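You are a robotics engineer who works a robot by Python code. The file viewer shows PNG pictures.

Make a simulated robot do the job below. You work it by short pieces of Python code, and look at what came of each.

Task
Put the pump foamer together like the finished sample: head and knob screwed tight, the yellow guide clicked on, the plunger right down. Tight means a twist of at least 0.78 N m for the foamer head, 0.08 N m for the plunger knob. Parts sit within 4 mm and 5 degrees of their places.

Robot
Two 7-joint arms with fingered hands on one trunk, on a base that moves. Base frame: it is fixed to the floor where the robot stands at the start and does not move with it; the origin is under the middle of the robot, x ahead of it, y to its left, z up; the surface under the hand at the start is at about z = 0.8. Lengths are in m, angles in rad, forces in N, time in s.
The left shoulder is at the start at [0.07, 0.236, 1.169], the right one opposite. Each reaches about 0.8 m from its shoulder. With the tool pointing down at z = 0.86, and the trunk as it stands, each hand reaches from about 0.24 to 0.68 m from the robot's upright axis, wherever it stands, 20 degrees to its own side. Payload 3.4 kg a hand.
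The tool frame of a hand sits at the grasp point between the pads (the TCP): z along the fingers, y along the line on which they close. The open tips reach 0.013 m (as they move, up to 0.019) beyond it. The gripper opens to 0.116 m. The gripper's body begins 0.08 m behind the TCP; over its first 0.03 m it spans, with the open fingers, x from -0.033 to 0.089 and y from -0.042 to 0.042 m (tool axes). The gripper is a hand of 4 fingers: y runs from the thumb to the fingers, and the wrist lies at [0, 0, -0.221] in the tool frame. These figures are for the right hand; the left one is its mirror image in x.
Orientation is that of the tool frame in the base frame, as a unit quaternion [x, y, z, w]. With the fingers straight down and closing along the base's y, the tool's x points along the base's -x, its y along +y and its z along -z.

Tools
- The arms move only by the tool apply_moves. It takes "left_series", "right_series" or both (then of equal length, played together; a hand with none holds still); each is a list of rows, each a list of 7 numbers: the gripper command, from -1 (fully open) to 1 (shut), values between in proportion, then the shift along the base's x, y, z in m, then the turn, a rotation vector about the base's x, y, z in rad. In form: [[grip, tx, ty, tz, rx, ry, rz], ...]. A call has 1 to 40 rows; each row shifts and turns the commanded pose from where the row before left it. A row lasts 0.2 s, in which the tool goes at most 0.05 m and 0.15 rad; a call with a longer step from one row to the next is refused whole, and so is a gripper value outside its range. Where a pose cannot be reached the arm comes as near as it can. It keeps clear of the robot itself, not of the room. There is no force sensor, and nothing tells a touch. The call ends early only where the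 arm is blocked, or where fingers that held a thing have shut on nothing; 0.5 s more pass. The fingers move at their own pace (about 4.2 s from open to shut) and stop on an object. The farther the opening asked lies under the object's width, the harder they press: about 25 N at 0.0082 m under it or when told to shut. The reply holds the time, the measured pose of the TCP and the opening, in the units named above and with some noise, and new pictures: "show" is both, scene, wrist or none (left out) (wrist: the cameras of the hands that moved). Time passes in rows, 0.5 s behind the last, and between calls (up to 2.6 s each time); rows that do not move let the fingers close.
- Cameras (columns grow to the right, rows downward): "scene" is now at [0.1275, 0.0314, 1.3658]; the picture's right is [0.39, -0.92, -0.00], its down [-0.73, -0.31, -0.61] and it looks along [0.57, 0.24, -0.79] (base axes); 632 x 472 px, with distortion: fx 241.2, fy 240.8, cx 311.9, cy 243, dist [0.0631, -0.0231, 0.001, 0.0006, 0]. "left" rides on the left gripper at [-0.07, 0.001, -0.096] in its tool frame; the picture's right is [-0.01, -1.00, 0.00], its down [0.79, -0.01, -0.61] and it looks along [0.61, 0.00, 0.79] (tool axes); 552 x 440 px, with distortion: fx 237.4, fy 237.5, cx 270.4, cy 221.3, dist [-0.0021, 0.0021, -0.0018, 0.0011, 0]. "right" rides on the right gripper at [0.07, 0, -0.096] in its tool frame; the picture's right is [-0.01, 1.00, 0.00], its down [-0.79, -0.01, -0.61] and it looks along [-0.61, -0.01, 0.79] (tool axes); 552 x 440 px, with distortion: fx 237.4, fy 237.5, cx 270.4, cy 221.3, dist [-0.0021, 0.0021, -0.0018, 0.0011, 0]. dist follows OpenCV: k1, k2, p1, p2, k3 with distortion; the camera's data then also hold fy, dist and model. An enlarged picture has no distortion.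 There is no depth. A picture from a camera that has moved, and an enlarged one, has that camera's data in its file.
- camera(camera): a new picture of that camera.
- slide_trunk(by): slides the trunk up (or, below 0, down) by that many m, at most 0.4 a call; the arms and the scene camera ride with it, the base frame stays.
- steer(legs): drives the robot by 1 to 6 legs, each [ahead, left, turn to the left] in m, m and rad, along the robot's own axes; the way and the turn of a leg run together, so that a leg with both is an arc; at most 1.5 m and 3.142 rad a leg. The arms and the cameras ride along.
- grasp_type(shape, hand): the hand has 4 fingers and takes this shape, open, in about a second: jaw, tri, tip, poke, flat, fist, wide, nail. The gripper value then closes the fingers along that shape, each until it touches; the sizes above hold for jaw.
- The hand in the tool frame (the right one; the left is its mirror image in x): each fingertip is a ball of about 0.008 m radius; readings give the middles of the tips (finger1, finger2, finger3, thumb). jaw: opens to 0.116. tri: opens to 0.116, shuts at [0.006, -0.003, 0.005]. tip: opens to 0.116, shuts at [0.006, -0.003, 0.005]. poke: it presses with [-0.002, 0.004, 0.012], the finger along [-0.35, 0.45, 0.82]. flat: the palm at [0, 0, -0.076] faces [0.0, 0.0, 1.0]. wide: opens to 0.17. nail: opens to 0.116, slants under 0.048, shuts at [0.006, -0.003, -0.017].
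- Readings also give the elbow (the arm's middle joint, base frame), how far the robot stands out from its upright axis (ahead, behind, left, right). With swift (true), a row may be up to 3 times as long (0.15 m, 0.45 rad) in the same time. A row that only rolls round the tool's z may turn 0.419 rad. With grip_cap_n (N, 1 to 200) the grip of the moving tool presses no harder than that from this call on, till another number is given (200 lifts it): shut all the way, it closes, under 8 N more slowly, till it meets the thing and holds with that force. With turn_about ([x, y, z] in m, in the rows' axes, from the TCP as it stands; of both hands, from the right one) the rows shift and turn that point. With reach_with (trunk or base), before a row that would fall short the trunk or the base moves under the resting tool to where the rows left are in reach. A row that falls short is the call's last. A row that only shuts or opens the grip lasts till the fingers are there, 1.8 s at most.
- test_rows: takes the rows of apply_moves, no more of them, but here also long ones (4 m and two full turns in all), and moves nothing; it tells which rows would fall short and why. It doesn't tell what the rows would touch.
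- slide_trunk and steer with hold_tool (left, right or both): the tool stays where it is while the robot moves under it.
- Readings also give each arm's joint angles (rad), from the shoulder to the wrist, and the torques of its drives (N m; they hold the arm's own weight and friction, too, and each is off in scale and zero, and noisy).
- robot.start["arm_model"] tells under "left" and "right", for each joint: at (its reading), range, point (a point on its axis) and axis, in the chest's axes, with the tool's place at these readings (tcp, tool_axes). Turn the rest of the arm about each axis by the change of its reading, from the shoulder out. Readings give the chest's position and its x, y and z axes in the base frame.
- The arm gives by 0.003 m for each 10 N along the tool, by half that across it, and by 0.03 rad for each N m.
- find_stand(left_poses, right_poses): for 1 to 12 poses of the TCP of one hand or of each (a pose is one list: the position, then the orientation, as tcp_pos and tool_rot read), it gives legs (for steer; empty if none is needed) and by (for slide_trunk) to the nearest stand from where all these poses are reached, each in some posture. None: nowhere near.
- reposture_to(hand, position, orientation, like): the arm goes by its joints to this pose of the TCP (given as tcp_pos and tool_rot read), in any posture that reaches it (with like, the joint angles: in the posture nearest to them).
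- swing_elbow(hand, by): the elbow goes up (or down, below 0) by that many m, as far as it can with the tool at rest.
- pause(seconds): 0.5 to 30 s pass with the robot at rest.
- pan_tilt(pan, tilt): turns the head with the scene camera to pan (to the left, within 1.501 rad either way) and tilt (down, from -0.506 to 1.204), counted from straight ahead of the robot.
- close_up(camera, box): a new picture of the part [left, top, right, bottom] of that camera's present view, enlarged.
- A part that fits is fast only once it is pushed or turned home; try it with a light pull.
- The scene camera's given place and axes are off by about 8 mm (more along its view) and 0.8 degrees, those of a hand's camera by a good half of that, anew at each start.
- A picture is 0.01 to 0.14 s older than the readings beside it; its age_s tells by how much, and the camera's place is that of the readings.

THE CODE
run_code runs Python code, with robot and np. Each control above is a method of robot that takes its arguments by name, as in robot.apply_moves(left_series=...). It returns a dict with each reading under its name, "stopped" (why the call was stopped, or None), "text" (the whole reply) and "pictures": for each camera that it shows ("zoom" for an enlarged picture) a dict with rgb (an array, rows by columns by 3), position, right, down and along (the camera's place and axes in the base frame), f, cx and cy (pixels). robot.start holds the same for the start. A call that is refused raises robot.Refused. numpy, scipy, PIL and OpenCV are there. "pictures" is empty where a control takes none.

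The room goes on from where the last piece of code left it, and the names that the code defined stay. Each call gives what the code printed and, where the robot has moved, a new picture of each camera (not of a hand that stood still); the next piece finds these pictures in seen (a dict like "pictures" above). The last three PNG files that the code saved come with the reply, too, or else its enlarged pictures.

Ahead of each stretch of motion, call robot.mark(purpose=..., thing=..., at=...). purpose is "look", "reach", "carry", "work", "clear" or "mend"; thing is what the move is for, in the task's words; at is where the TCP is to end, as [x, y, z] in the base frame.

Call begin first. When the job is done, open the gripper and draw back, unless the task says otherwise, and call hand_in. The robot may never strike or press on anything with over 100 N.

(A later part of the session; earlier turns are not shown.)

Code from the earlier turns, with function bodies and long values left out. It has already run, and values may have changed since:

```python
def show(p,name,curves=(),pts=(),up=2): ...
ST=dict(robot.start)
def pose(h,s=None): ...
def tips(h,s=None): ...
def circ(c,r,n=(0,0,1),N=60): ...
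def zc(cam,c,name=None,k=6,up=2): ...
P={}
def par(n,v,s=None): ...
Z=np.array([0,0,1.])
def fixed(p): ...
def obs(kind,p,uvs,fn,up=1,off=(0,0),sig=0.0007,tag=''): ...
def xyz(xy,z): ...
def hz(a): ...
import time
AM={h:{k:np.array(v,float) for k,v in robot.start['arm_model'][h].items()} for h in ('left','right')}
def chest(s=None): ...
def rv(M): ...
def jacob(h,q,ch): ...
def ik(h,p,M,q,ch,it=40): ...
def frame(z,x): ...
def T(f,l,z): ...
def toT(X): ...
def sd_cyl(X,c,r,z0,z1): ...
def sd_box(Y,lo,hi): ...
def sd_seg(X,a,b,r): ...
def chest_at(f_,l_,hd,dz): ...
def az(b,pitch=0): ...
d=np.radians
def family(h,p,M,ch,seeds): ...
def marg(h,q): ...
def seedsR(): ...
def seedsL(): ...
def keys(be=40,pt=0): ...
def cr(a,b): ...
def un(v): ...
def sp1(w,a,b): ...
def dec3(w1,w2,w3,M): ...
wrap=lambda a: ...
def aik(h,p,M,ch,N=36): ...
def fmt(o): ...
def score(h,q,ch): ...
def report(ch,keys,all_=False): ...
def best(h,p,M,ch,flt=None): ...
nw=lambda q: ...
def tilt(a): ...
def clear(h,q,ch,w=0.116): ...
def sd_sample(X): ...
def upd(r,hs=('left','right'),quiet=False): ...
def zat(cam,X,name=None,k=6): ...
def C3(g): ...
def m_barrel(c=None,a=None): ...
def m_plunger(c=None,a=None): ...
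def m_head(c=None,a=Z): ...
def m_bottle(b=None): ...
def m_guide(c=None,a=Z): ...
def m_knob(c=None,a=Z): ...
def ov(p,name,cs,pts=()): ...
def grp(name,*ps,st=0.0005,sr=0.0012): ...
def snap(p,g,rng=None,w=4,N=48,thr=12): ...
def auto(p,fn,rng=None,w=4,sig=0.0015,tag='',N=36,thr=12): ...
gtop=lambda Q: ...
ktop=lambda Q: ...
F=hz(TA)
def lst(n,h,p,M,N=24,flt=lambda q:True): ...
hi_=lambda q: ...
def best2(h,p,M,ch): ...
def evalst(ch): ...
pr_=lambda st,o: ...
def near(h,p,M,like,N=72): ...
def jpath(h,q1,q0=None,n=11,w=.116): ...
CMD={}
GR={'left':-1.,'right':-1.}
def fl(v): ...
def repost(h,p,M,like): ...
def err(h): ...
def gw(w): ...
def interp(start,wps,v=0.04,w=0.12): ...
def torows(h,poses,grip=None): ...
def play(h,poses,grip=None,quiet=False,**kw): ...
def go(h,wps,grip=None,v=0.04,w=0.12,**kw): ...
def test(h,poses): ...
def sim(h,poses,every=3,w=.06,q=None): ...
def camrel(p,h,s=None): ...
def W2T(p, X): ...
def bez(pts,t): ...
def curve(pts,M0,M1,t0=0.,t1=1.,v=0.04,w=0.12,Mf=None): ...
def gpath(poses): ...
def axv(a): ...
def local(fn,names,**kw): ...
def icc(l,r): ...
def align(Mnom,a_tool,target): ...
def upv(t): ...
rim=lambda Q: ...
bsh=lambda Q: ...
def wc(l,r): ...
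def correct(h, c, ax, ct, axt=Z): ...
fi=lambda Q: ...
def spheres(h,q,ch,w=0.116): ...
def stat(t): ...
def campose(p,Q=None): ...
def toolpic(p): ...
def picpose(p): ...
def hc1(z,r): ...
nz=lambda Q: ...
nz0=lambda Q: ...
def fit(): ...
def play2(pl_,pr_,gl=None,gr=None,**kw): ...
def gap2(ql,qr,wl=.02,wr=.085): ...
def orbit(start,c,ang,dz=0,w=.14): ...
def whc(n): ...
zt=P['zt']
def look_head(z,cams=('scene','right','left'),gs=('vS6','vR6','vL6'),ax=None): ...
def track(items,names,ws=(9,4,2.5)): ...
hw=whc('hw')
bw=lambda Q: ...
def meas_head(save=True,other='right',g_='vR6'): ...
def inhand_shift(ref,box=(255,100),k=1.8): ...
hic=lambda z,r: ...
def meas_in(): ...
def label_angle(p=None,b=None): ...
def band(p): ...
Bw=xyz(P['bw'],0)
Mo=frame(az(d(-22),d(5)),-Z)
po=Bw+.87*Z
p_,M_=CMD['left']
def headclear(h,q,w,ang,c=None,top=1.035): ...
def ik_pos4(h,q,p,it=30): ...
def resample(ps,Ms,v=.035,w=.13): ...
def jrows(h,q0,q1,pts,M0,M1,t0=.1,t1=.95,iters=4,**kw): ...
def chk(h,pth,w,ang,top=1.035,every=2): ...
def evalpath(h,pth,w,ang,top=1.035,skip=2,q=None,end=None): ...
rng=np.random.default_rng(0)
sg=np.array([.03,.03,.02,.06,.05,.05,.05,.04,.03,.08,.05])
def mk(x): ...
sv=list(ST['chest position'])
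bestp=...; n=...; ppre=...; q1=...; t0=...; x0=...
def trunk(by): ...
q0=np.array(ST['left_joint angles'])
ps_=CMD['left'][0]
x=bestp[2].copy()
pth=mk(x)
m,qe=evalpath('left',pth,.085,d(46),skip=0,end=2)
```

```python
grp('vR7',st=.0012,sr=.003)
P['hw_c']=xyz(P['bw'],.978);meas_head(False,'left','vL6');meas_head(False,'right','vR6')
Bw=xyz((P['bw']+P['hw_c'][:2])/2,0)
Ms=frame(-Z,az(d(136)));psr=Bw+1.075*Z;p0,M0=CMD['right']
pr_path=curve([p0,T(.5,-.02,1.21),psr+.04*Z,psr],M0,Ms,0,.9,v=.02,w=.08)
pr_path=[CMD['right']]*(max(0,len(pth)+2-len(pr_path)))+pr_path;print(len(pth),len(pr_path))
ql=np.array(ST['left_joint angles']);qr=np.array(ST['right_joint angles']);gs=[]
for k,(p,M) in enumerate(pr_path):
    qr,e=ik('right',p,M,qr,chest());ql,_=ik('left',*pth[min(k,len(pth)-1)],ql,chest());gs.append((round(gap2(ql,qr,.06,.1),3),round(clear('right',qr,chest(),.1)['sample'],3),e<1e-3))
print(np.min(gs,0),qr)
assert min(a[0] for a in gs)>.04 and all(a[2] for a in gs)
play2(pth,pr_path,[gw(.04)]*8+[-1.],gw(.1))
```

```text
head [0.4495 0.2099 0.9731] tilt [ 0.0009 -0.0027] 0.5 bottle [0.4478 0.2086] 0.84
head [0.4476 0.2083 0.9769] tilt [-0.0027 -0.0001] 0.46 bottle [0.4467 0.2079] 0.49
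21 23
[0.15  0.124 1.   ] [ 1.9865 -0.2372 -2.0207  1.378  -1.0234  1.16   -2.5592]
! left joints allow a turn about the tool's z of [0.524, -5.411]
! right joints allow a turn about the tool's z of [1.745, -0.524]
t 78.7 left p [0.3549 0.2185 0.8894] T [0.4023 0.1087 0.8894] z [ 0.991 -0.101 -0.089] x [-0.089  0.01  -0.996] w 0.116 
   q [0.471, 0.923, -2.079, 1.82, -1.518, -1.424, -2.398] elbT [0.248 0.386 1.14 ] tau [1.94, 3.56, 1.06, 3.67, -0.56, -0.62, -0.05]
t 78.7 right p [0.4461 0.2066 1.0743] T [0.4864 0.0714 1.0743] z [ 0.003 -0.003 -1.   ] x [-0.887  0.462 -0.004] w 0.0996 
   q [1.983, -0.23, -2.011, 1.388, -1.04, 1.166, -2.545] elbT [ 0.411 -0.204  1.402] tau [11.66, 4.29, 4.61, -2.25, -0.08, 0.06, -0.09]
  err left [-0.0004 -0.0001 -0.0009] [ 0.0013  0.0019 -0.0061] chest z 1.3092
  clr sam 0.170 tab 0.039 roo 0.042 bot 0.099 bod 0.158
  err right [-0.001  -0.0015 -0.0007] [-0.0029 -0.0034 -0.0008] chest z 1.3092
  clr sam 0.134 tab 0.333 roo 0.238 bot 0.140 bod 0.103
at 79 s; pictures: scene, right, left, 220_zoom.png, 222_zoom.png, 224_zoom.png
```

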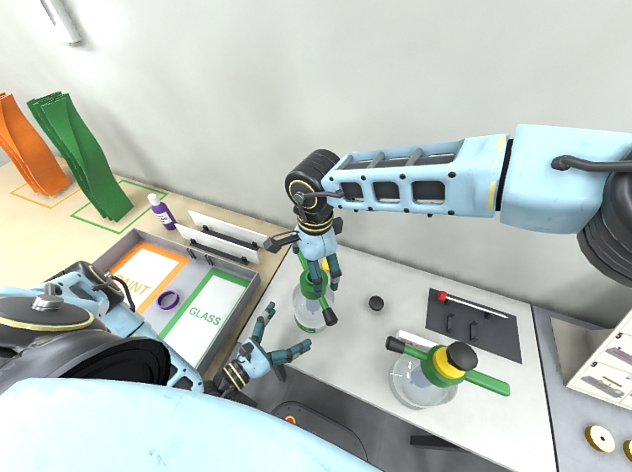

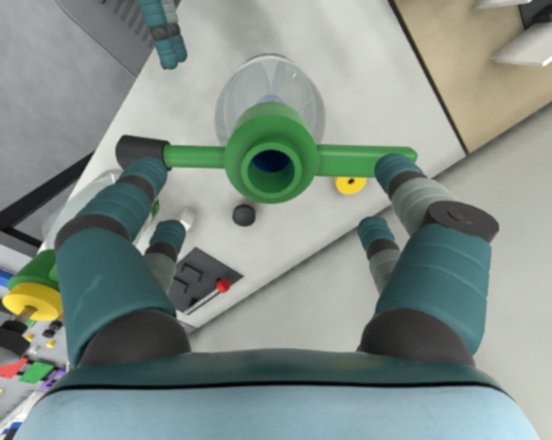

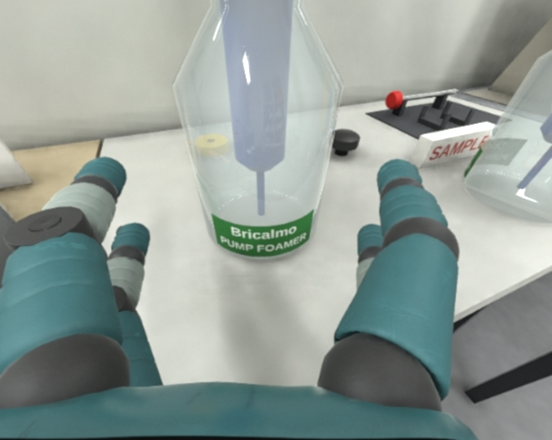

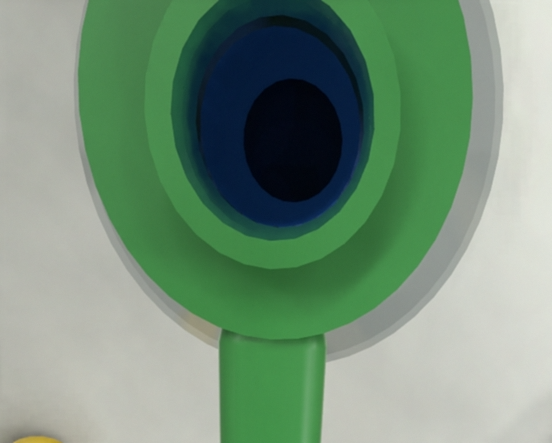

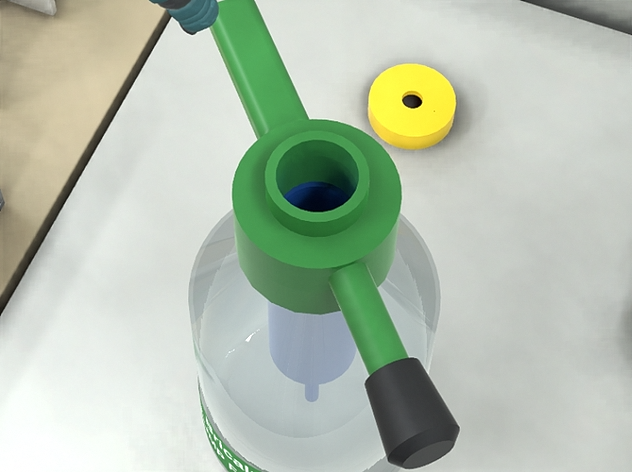

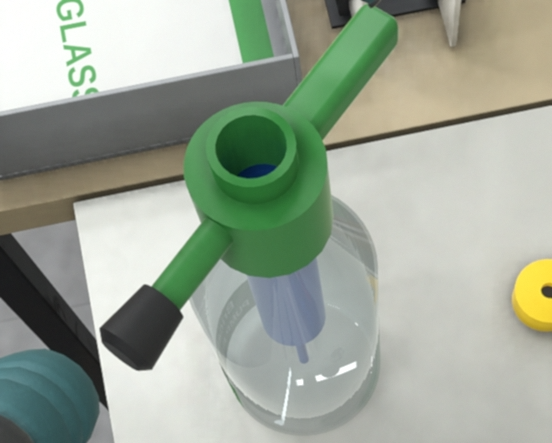

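```python
upd(robot.grasp_type(shape='wide',hand='left'),['left']);GR['left']=-1.;print(ST['left_fingertips'])
m1=zc('left',(258,150),k=1.45);m2=zc('right',(268,140),k=1.7)
print(track([(m2,hw('h_top','h_ri'),None,.002),(m2,hw('h_cap','h_R'),[(-150,-30)],.002)],['hw_c']),P['hw_c'])
vl=lambda c,r:[np.array([c+s*r*np.cross(Z,un((c-fixed(m1)['position'])*[1,1,0]))+z*Z for z in np.arange(.81,.93,.004)]) for s in (-1,1)]
ov(m1,'o1',m_bottle(Bw[:2])[:1]+[circ(Bw+zt*Z,.056)]+m_barrel(Bw+.994*Z,-Z),tips('left'))
ha=az(d(46));hl=az(d(136));hb=[np.array([P['hw_c']+s*ha+sg*.01*hl+.036*Z for s in np.linspace(.033,.102,20)]) for sg in(-1,1)]
ov(m2,'o2',m_head(P['hw_c'])+hb,tips('right'))
```

```text
t 79.6 left p [0.3548 0.2185 0.8894] T [0.4023 0.1087 0.8894] z [ 0.991 -0.101 -0.091] x [-0.09   0.01  -0.996] w 0.1698 
   q [0.471, 0.923, -2.08, 1.82, -1.518, -1.424, -2.398] elbT [0.248 0.386 1.14 ] tau [2.38, 4.06, 0.93, 3.55, -0.53, -0.58, 0.0]
[[-0.0189, 0.0943, -0.0132], [0.019, 0.0934, -0.013], [0.0186, -0.0937, -0.0131], [-0.0193, -0.0938, -0.013]]
0.21 [0.4455 0.2087 0.977 ]
at 80 s; pictures: scene, left, o1.png, o2.png
```

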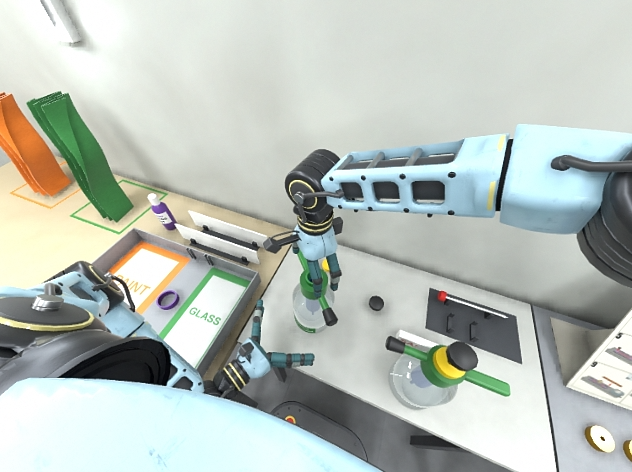

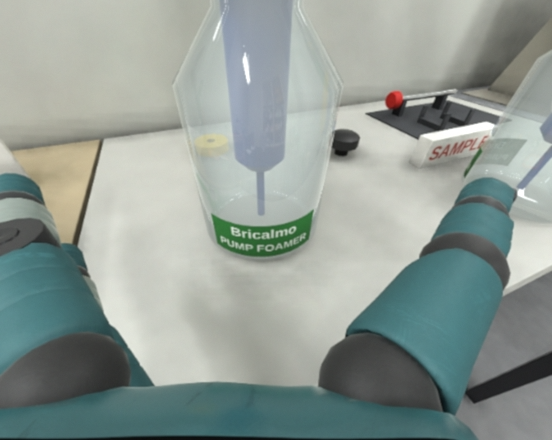

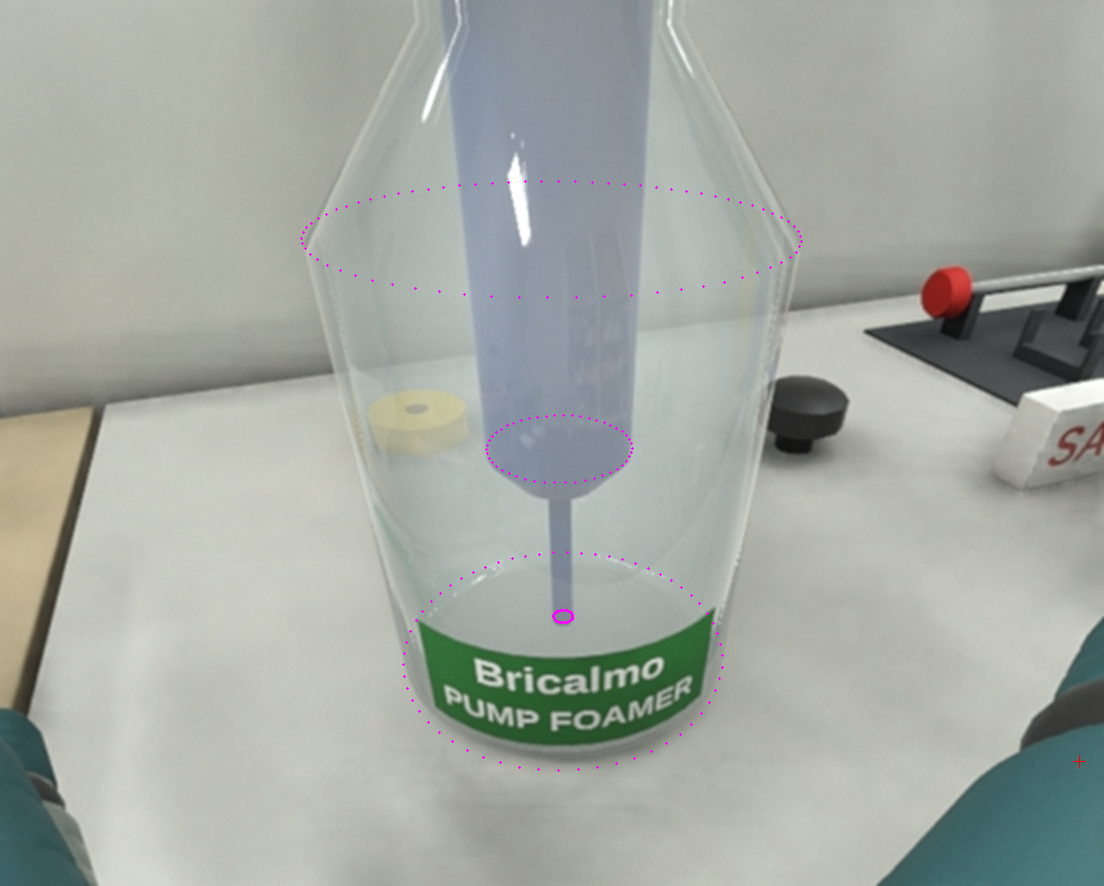

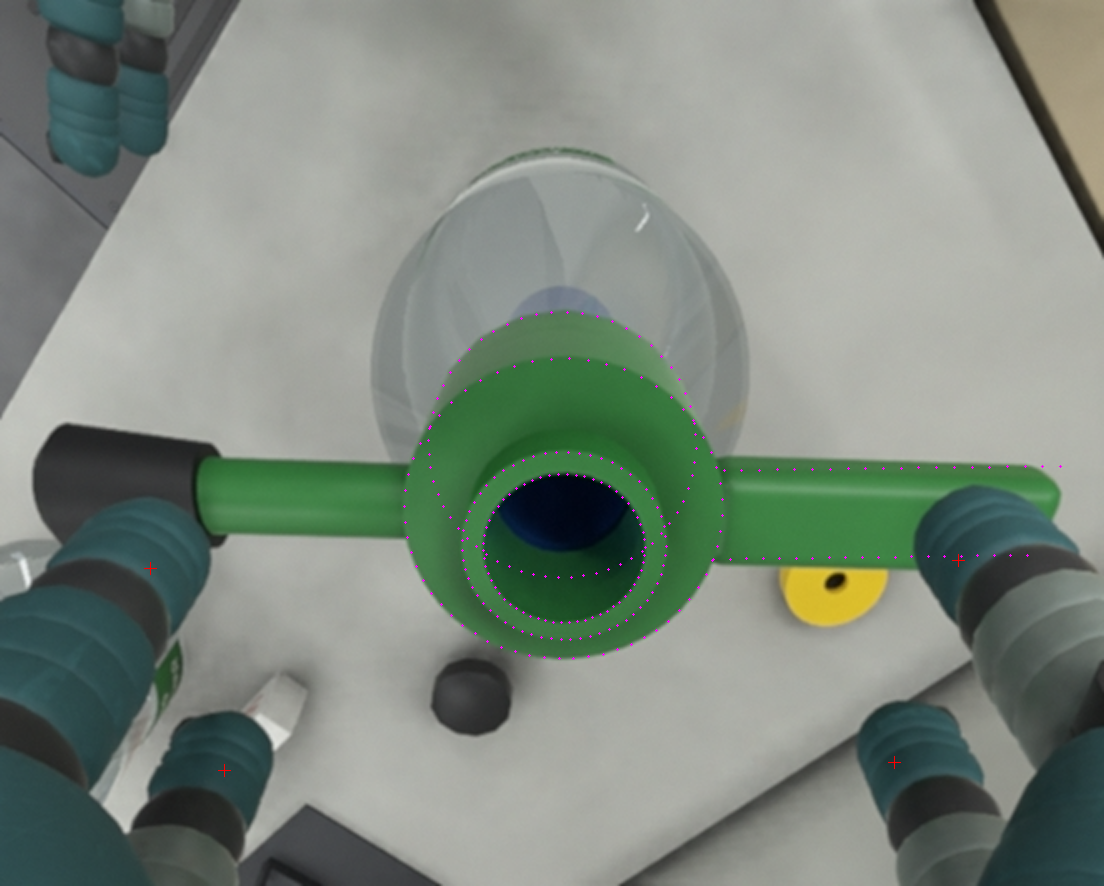

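```python
gww=lambda w:float(1-2*w/.17)
c_=W2T(m1,Bw+.87*Z);print(c_)
po=CMD['left'][0]+Mo@(c_+[0,.0005,0]-[0,0,.001]);print(po)
robot.mark(purpose='reach',thing='bottle',at=fl(po))
go('left',[(po-.012*Mo[:,2],Mo,.02),(po,Mo,.006)],[gww(.16),gww(.15),gww(.14),gww(.128)]);print(ST['left_fingertips'])
m1=zc('left',(258,200),k=1.1);ov(m1,'o1',m_bottle(Bw[:2])[:1]+m_barrel(Bw+.994*Z,-Z),tips('left'))
m3=zat('scene',Bw+.89*Z,k=5);ov(m3,'o2',m_bottle(Bw[:2])[:1],tips('left'))
```

```text
[ 0.0113 -0.0006  0.0942]
[0.4468 0.2097 0.8709]
! left joints allow a turn about the tool's z of [0.698, -5.236]
t 81.5 left p [0.4473 0.2089 0.873 ] T [0.4882 0.0732 0.873 ] z [ 0.991 -0.101 -0.089] x [-0.089  0.01  -0.996] w 0.1307 
   q [0.569, 0.773, -1.983, 1.66, -1.375, -1.271, -2.36] elbT [0.287 0.353 1.124] tau [5.01, 2.26, 2.45, 3.47, -0.45, -0.51, -0.03]
  err left [ 0.0005 -0.0008  0.0021] [ 0.0013  0.0019 -0.0061] chest z 1.3083
  clr sam 0.149 tab 0.012 roo 0.054 bot 0.007 bod 0.153
[[-0.0188, 0.0703, 0.001], [0.019, 0.0714, 0.0013], [0.0188, -0.0713, 0.0011], [-0.0187, -0.0726, 0.0016]]
at 81 s; pictures: scene, left, o1.png, o2.png
```

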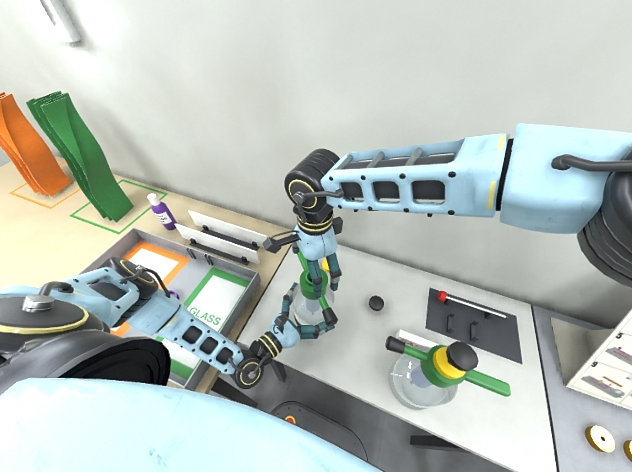

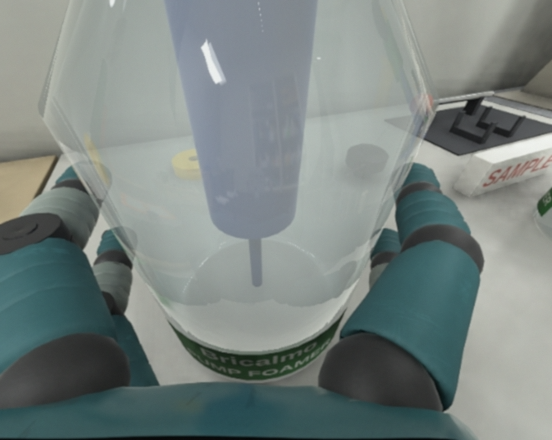

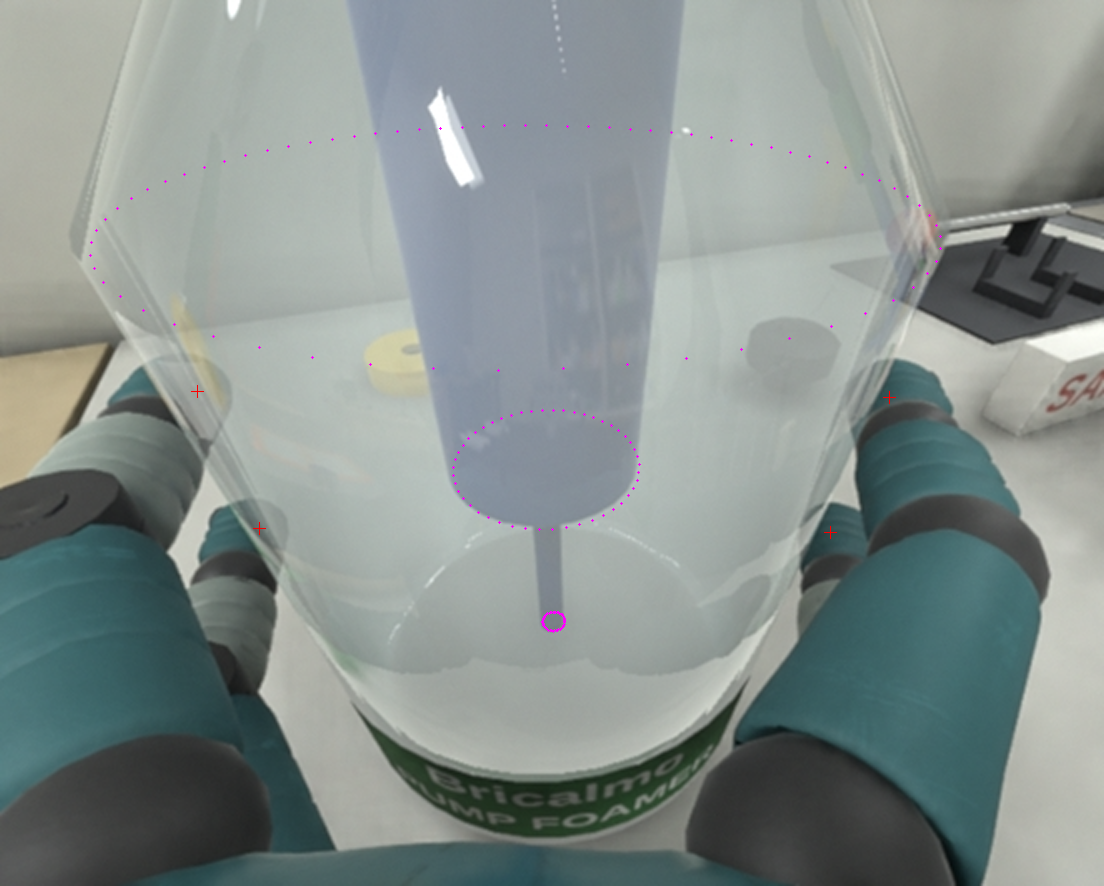

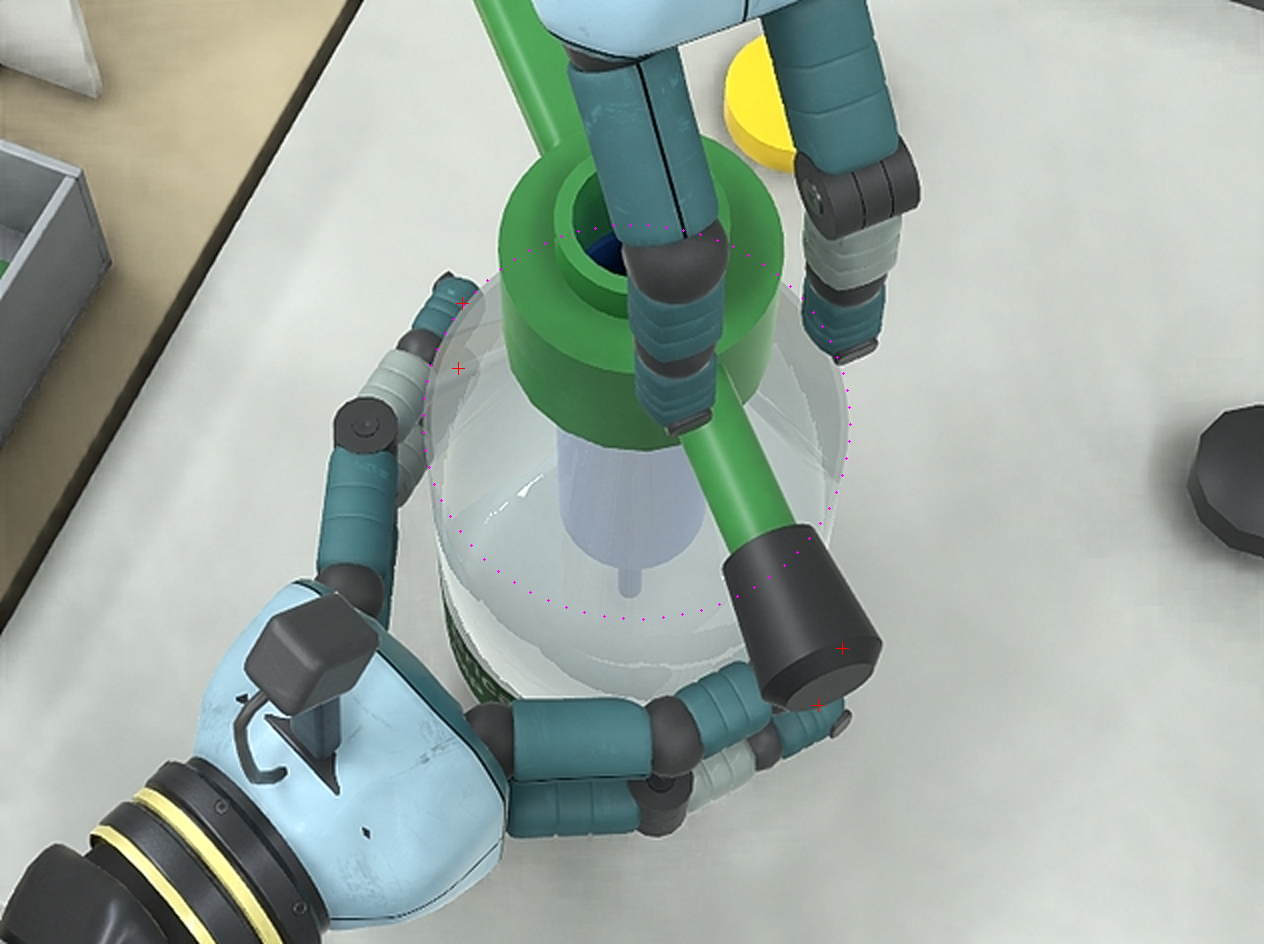

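```python
play('left',[CMD['left']],gww(.095),grip_cap_n=8);print(ST['left_fingertips'])
if ST['left_width']>.1:
    play('left',[CMD['left']],gww(.095),grip_cap_n=25);print(ST['left_fingertips'])
m1=zc('left',(258,200),k=1.1);ov(m1,'o1',m_bottle(Bw[:2])[:1]+m_barrel(Bw+.994*Z,-Z),tips('left'))
m2=zc('right',(268,140),k=1.7)
print(track([(m2,hw('h_top','h_ri'),None,.002),(m2,hw('h_cap','h_R'),[(-150,-30)],.002)],['hw_c']),P['hw_c'])
hb=[np.array([P['hw_c']+s*ha+sg*.01*hl+.036*Z for s in np.linspace(.033,.102,20)]) for sg in(-1,1)]
ov(m2,'o2',m_head(P['hw_c'])+hb,tips('right'))
```

```text
! left joints allow a turn about the tool's z of [0.698, -5.236]
t 82.7 left p [0.4453 0.2084 0.8713] T [0.4862 0.0733 0.8713] z [ 0.991 -0.1   -0.089] x [-0.089  0.012 -0.996] w 0.1054 
   q [0.567, 0.773, -1.983, 1.66, -1.375, -1.272, -2.361] elbT [0.283 0.352 1.123] tau [5.03, 3.57, 2.58, 2.92, -0.39, -0.7, 0.03]
  err left [-0.0015 -0.0013  0.0004] [ 0.0028  0.0018 -0.0047] chest z 1.3083
  clr sam 0.159 tab 0.012 roo 0.054 bot 0.007 bod 0.153
[[-0.0188, 0.0609, 0.0049], [0.0196, 0.0604, 0.0043], [0.0187, -0.0599, 0.0051], [-0.019, -0.0606, 0.0047]]
! left joints allow a turn about the tool's z of [0.698, -5.236]
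t 83.4 left p [0.4453 0.2085 0.8713] T [0.4862 0.0734 0.8713] z [ 0.991 -0.1   -0.089] x [-0.089  0.012 -0.996] w 0.1035 
   q [0.567, 0.773, -1.983, 1.66, -1.375, -1.272, -2.361] elbT [0.283 0.352 1.123] tau [5.11, 3.42, 2.62, 2.88, -0.41, -0.79, 0.02]
  err left [-0.0015 -0.0012  0.0004] [ 0.0028  0.0018 -0.0047] chest z 1.3083
  clr sam 0.159 tab 0.012 roo 0.054 bot 0.007 bod 0.153
[[-0.0188, 0.0601, 0.004], [0.0184, 0.0586, 0.0046], [0.0183, -0.0579, 0.0052], [-0.0193, -0.0594, 0.0048]]
0.24 [0.4455 0.2096 0.977 ]
at 83 s; pictures: scene, left, o1.png, o2.png
```

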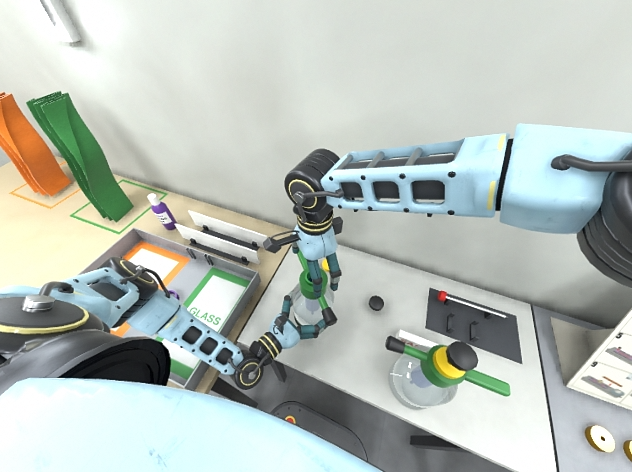

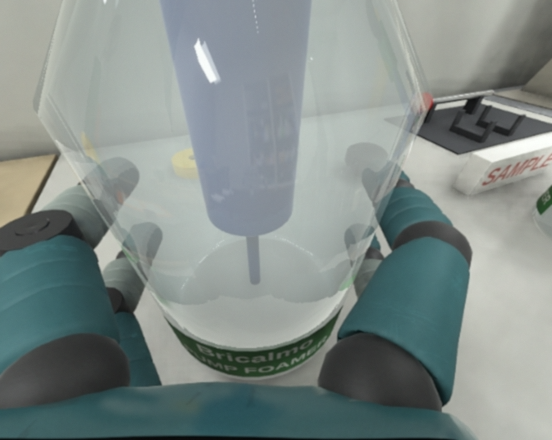

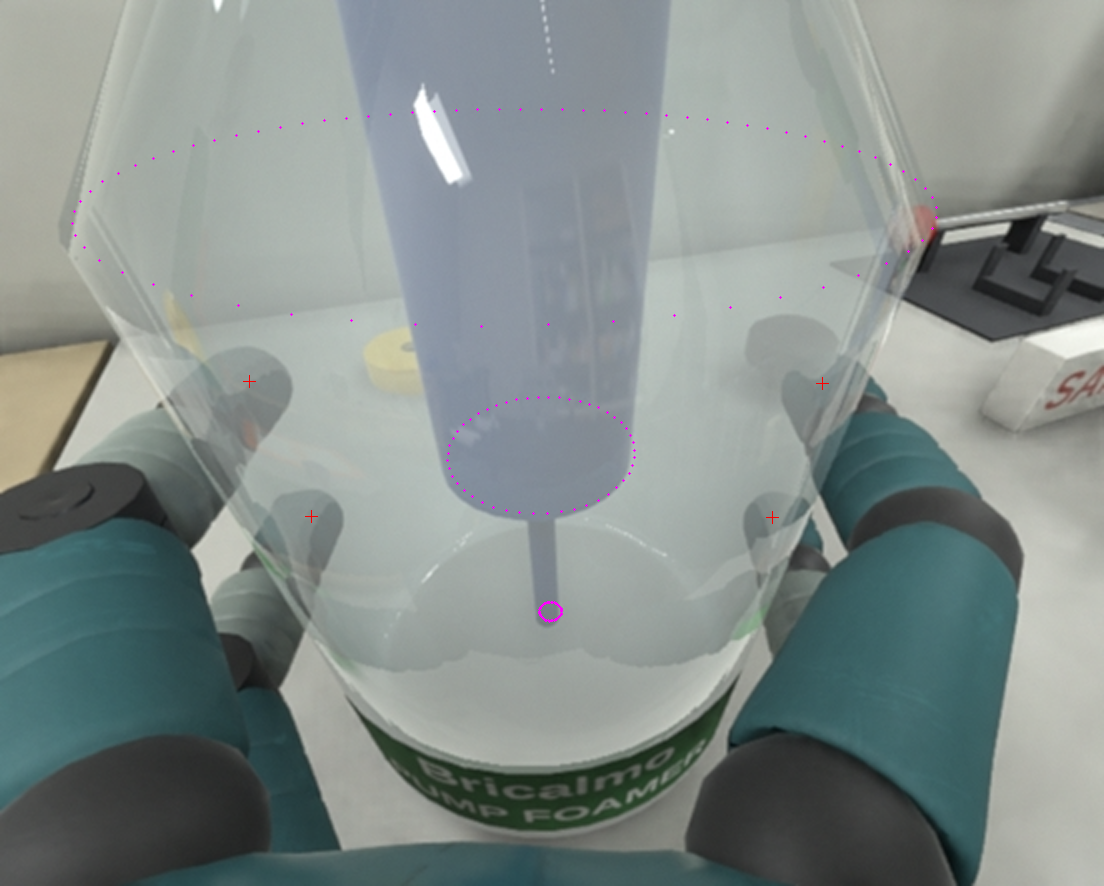

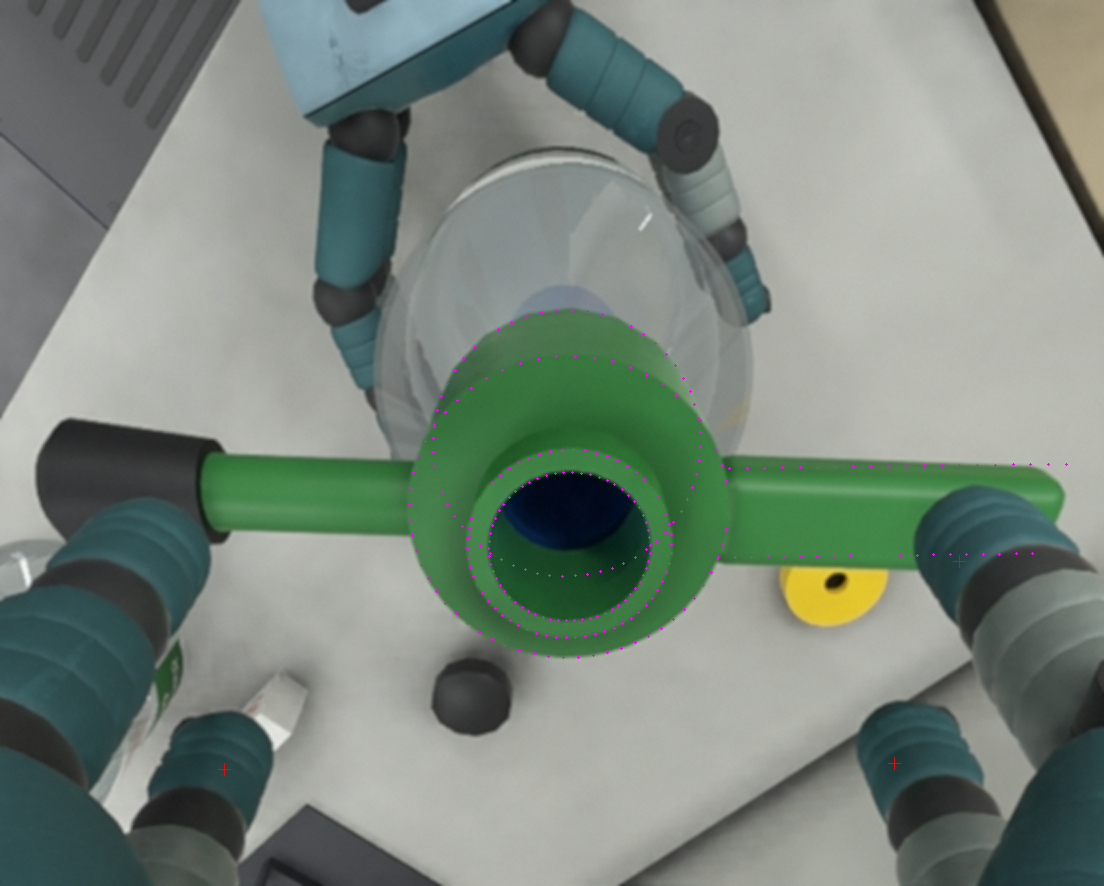

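```python
par('hw_a',d(45))
nzw=lambda Q:(Q['hw_c']+.030*Z-.06*az(Q['hw_a']),az(Q['hw_a']),.008)
def fit():
    obs('cyl',m2,[(220,455),(400,461),(220,529),(400,534)],nzw,2,sig=.002)
    obs('cyl',m2,[(735,562),(910,568),(735,455),(1000,463)],lambda Q:(Q['hw_c']+.030*Z+.06*az(Q['hw_a']),az(Q['hw_a']),Q['n_r']),2,sig=.002)
local(fit,['hw_a','n_r']);print(np.degrees(P['hw_a']))
ct=W2T(m2,P['hw_c']+.029*Z);at=W2T(m2,P['hw_c']+.029*Z+az(P['hw_a']))-ct;print(ct,at)
p_,M_=CMD['right'];aw=M_@at;ang=np.arctan2(aw[1],aw[0]);Ms=frame(-Z,hz(ang+np.pi/2))
ps=p_+M_@ct+.005*Z;print(ps)
robot.mark(purpose='reach',thing='foamer head',at=fl(ps))
go('right',[(ps+.024*Z,Ms,.015)])
m2=zc('right',(268,190),k=1.25)
print(track([(m2,hw('h_top','h_ri'),None,.002),(m2,hw('h_cap','h_R'),[(-160,-120),(-60,-20)],.002)],['hw_c']),P['hw_c'],W2T(m2,P['hw_c']+.029*Z))
ha=az(P['hw_a']);hl=az(P['hw_a']+np.pi/2);hb=[np.array([P['hw_c']+s*ha+sg*.01*hl+.035*Z for s in np.linspace(.033,.102,20)]) for sg in(-1,1)]
ov(m2,'o2',m_head(P['hw_c'])+hb,tips('right'))
```

```text
hw_a 0.7555 +- [0.0026]
n_r 0.0114 +- [0.0002]
rms 0.8853144894757824 bad: []
43.286094013065224
[-0.0009  0.0012  0.0679] [-0.0477  0.9989 -0.0011]
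[0.4484 0.2088 1.0121]
! right joints allow a turn about the tool's z of [1.92, -0.524]
t 84.6 right p [0.4478 0.2076 1.0338] T [0.4883 0.0718 1.0338] z [ 0.003 -0.003 -1.   ] x [-0.865  0.502 -0.004] w 0.0996 
   q [1.869, -0.237, -2.03, 1.374, -1.15, 1.138, -2.466] elbT [ 0.42  -0.205  1.371] tau [11.91, 2.74, 4.38, -1.5, -0.15, -0.08, -0.04]
  err right [-0.0006 -0.0012 -0.0023] [-0.003  -0.0033  0.0018] chest z 1.3083
  clr sam 0.121 tab 0.292 roo 0.208 bot 0.099 bod 0.113
0.37 [0.4476 0.2103 0.9778] [0.0005 0.0016 0.0276]
at 85 s; pictures: scene, right, o2.png
```

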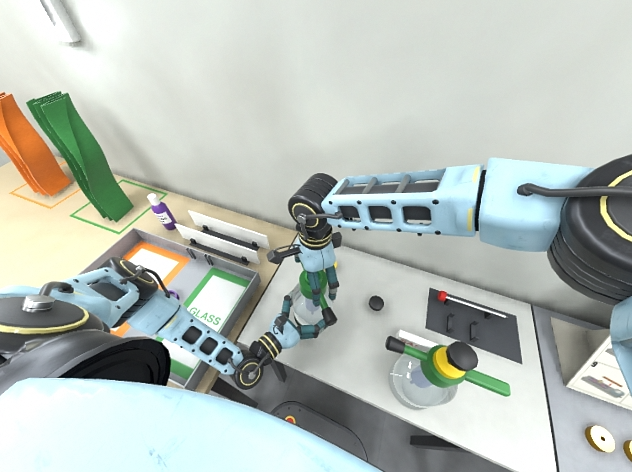

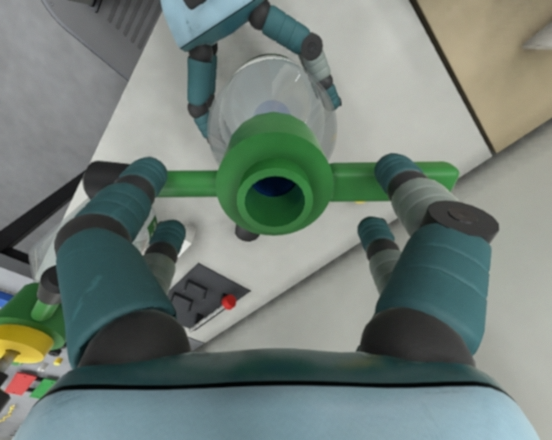

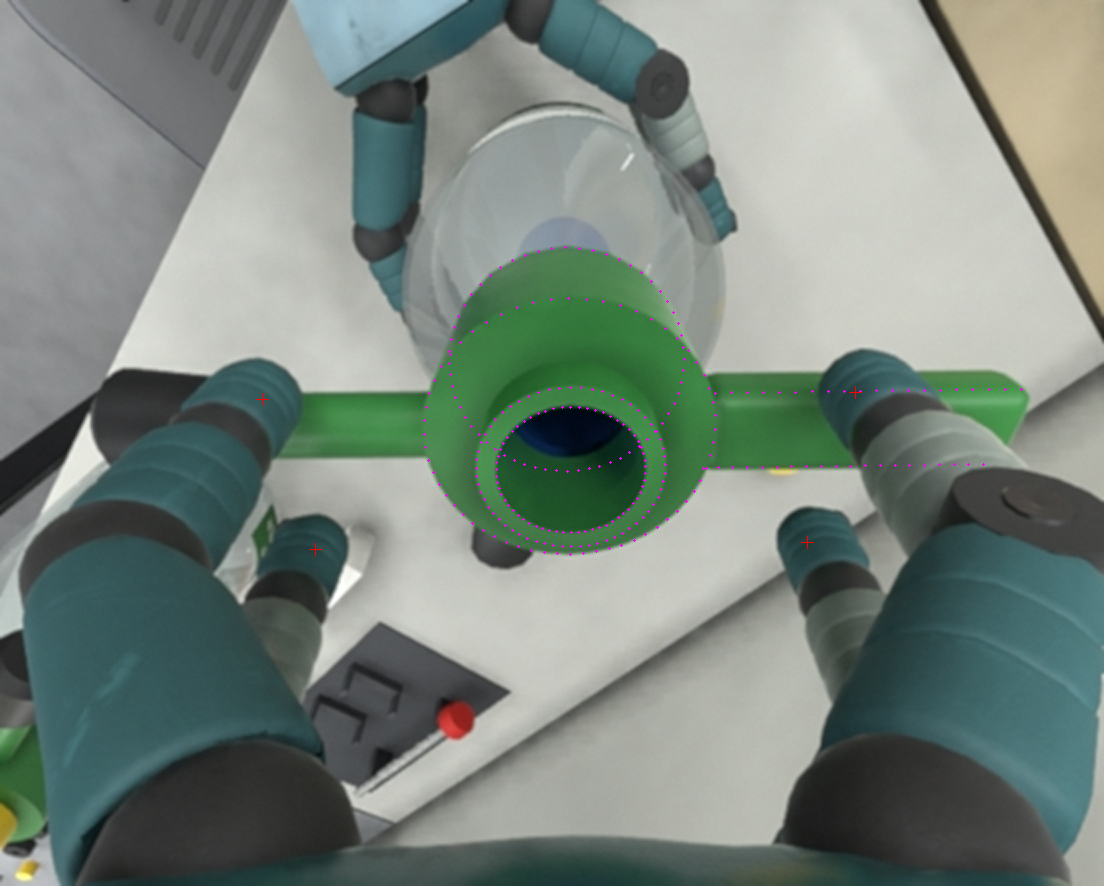

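```python
ct=W2T(m2,P['hw_c']+.029*Z);p_,M_=CMD['right'];ps=p_+M_@(ct*[.8,.8,1])+.005*Z
go('right',[(ps+.016*Z,Ms),(ps,Ms,.008)])
def gapview(name='o1'):
    p=zc('right',(273,232),k=3.5);p['rgb']=(255*(p['rgb']/255.)**.55).astype(np.uint8);show(p,name);return p
gapview('o3')
tq=ST['right_joint torques']
assert abs(pose('right')[0][2]-ps[2])<.003
robot.mark(purpose='work',thing='foamer head',at=fl(ps-.003*Z))
TURN=0
def turn(deg,w=.2,dz=None,h='right',**kw):
    global TURN
    p,M=CMD[h];pth=orbit((p,M),p,-d(deg),-.004*deg/360 if dz is None else dz,w=w);r=play(h,pth,quiet=True,**kw);TURN+=deg
    a,A=pose(h);print('turn',TURN,'q7',ST[h+'_joint angles'][6],'tau',ST[h+'_joint torques'],'lag',np.round(rv(A@CMD[h][1].T),4),'dp',np.round(a-CMD[h][0],4),'left tau',ST['left_joint torques']);return r
turn(225);print(ST['right_fingertips'])
gapview();m3=zat('scene',Bw+.93*Z,'o2',k=5)
```

```text
! right joints allow a turn about the tool's z of [2.618, -0.524]
t 85.6 right p [0.4474 0.2104 1.0117] T [0.4887 0.0746 1.0117] z [ 0.004 -0.001 -1.   ] x [-0.865  0.502 -0.004] w 0.0996 
   q [1.777, -0.239, -2.021, 1.34, -1.241, 1.147, -2.454] elbT [ 0.424 -0.203  1.35 ] tau [11.18, 3.09, 4.33, -1.17, -0.17, 0.01, 0.01]
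  err right [-0.0013  0.0003 -0.0018] [-0.001  -0.0039  0.0018] chest z 1.3088
  clr sam 0.121 tab 0.270 roo 0.191 bot 0.077 bod 0.122
! right joints allow a turn about the tool's z of [1.571, -4.363]
turn 225 q7 1.456 tau [12.4, 2.14, 4.85, -2.19, -0.12, -0.24, -0.06] lag [0.0009 0.0044 0.0016] dp [ 0.0007 -0.0002 -0.0012] left tau [4.27, 1.91, 1.89, 3.18, -0.61, -0.32, -0.04]
[[0.0185, 0.058, 0.0041], [-0.0189, 0.0588, 0.0055], [-0.0195, -0.058, 0.0052], [0.0193, -0.0583, 0.0051]]
at 90 s; pictures: scene, right, o3.png, o1.png, o2.png
```

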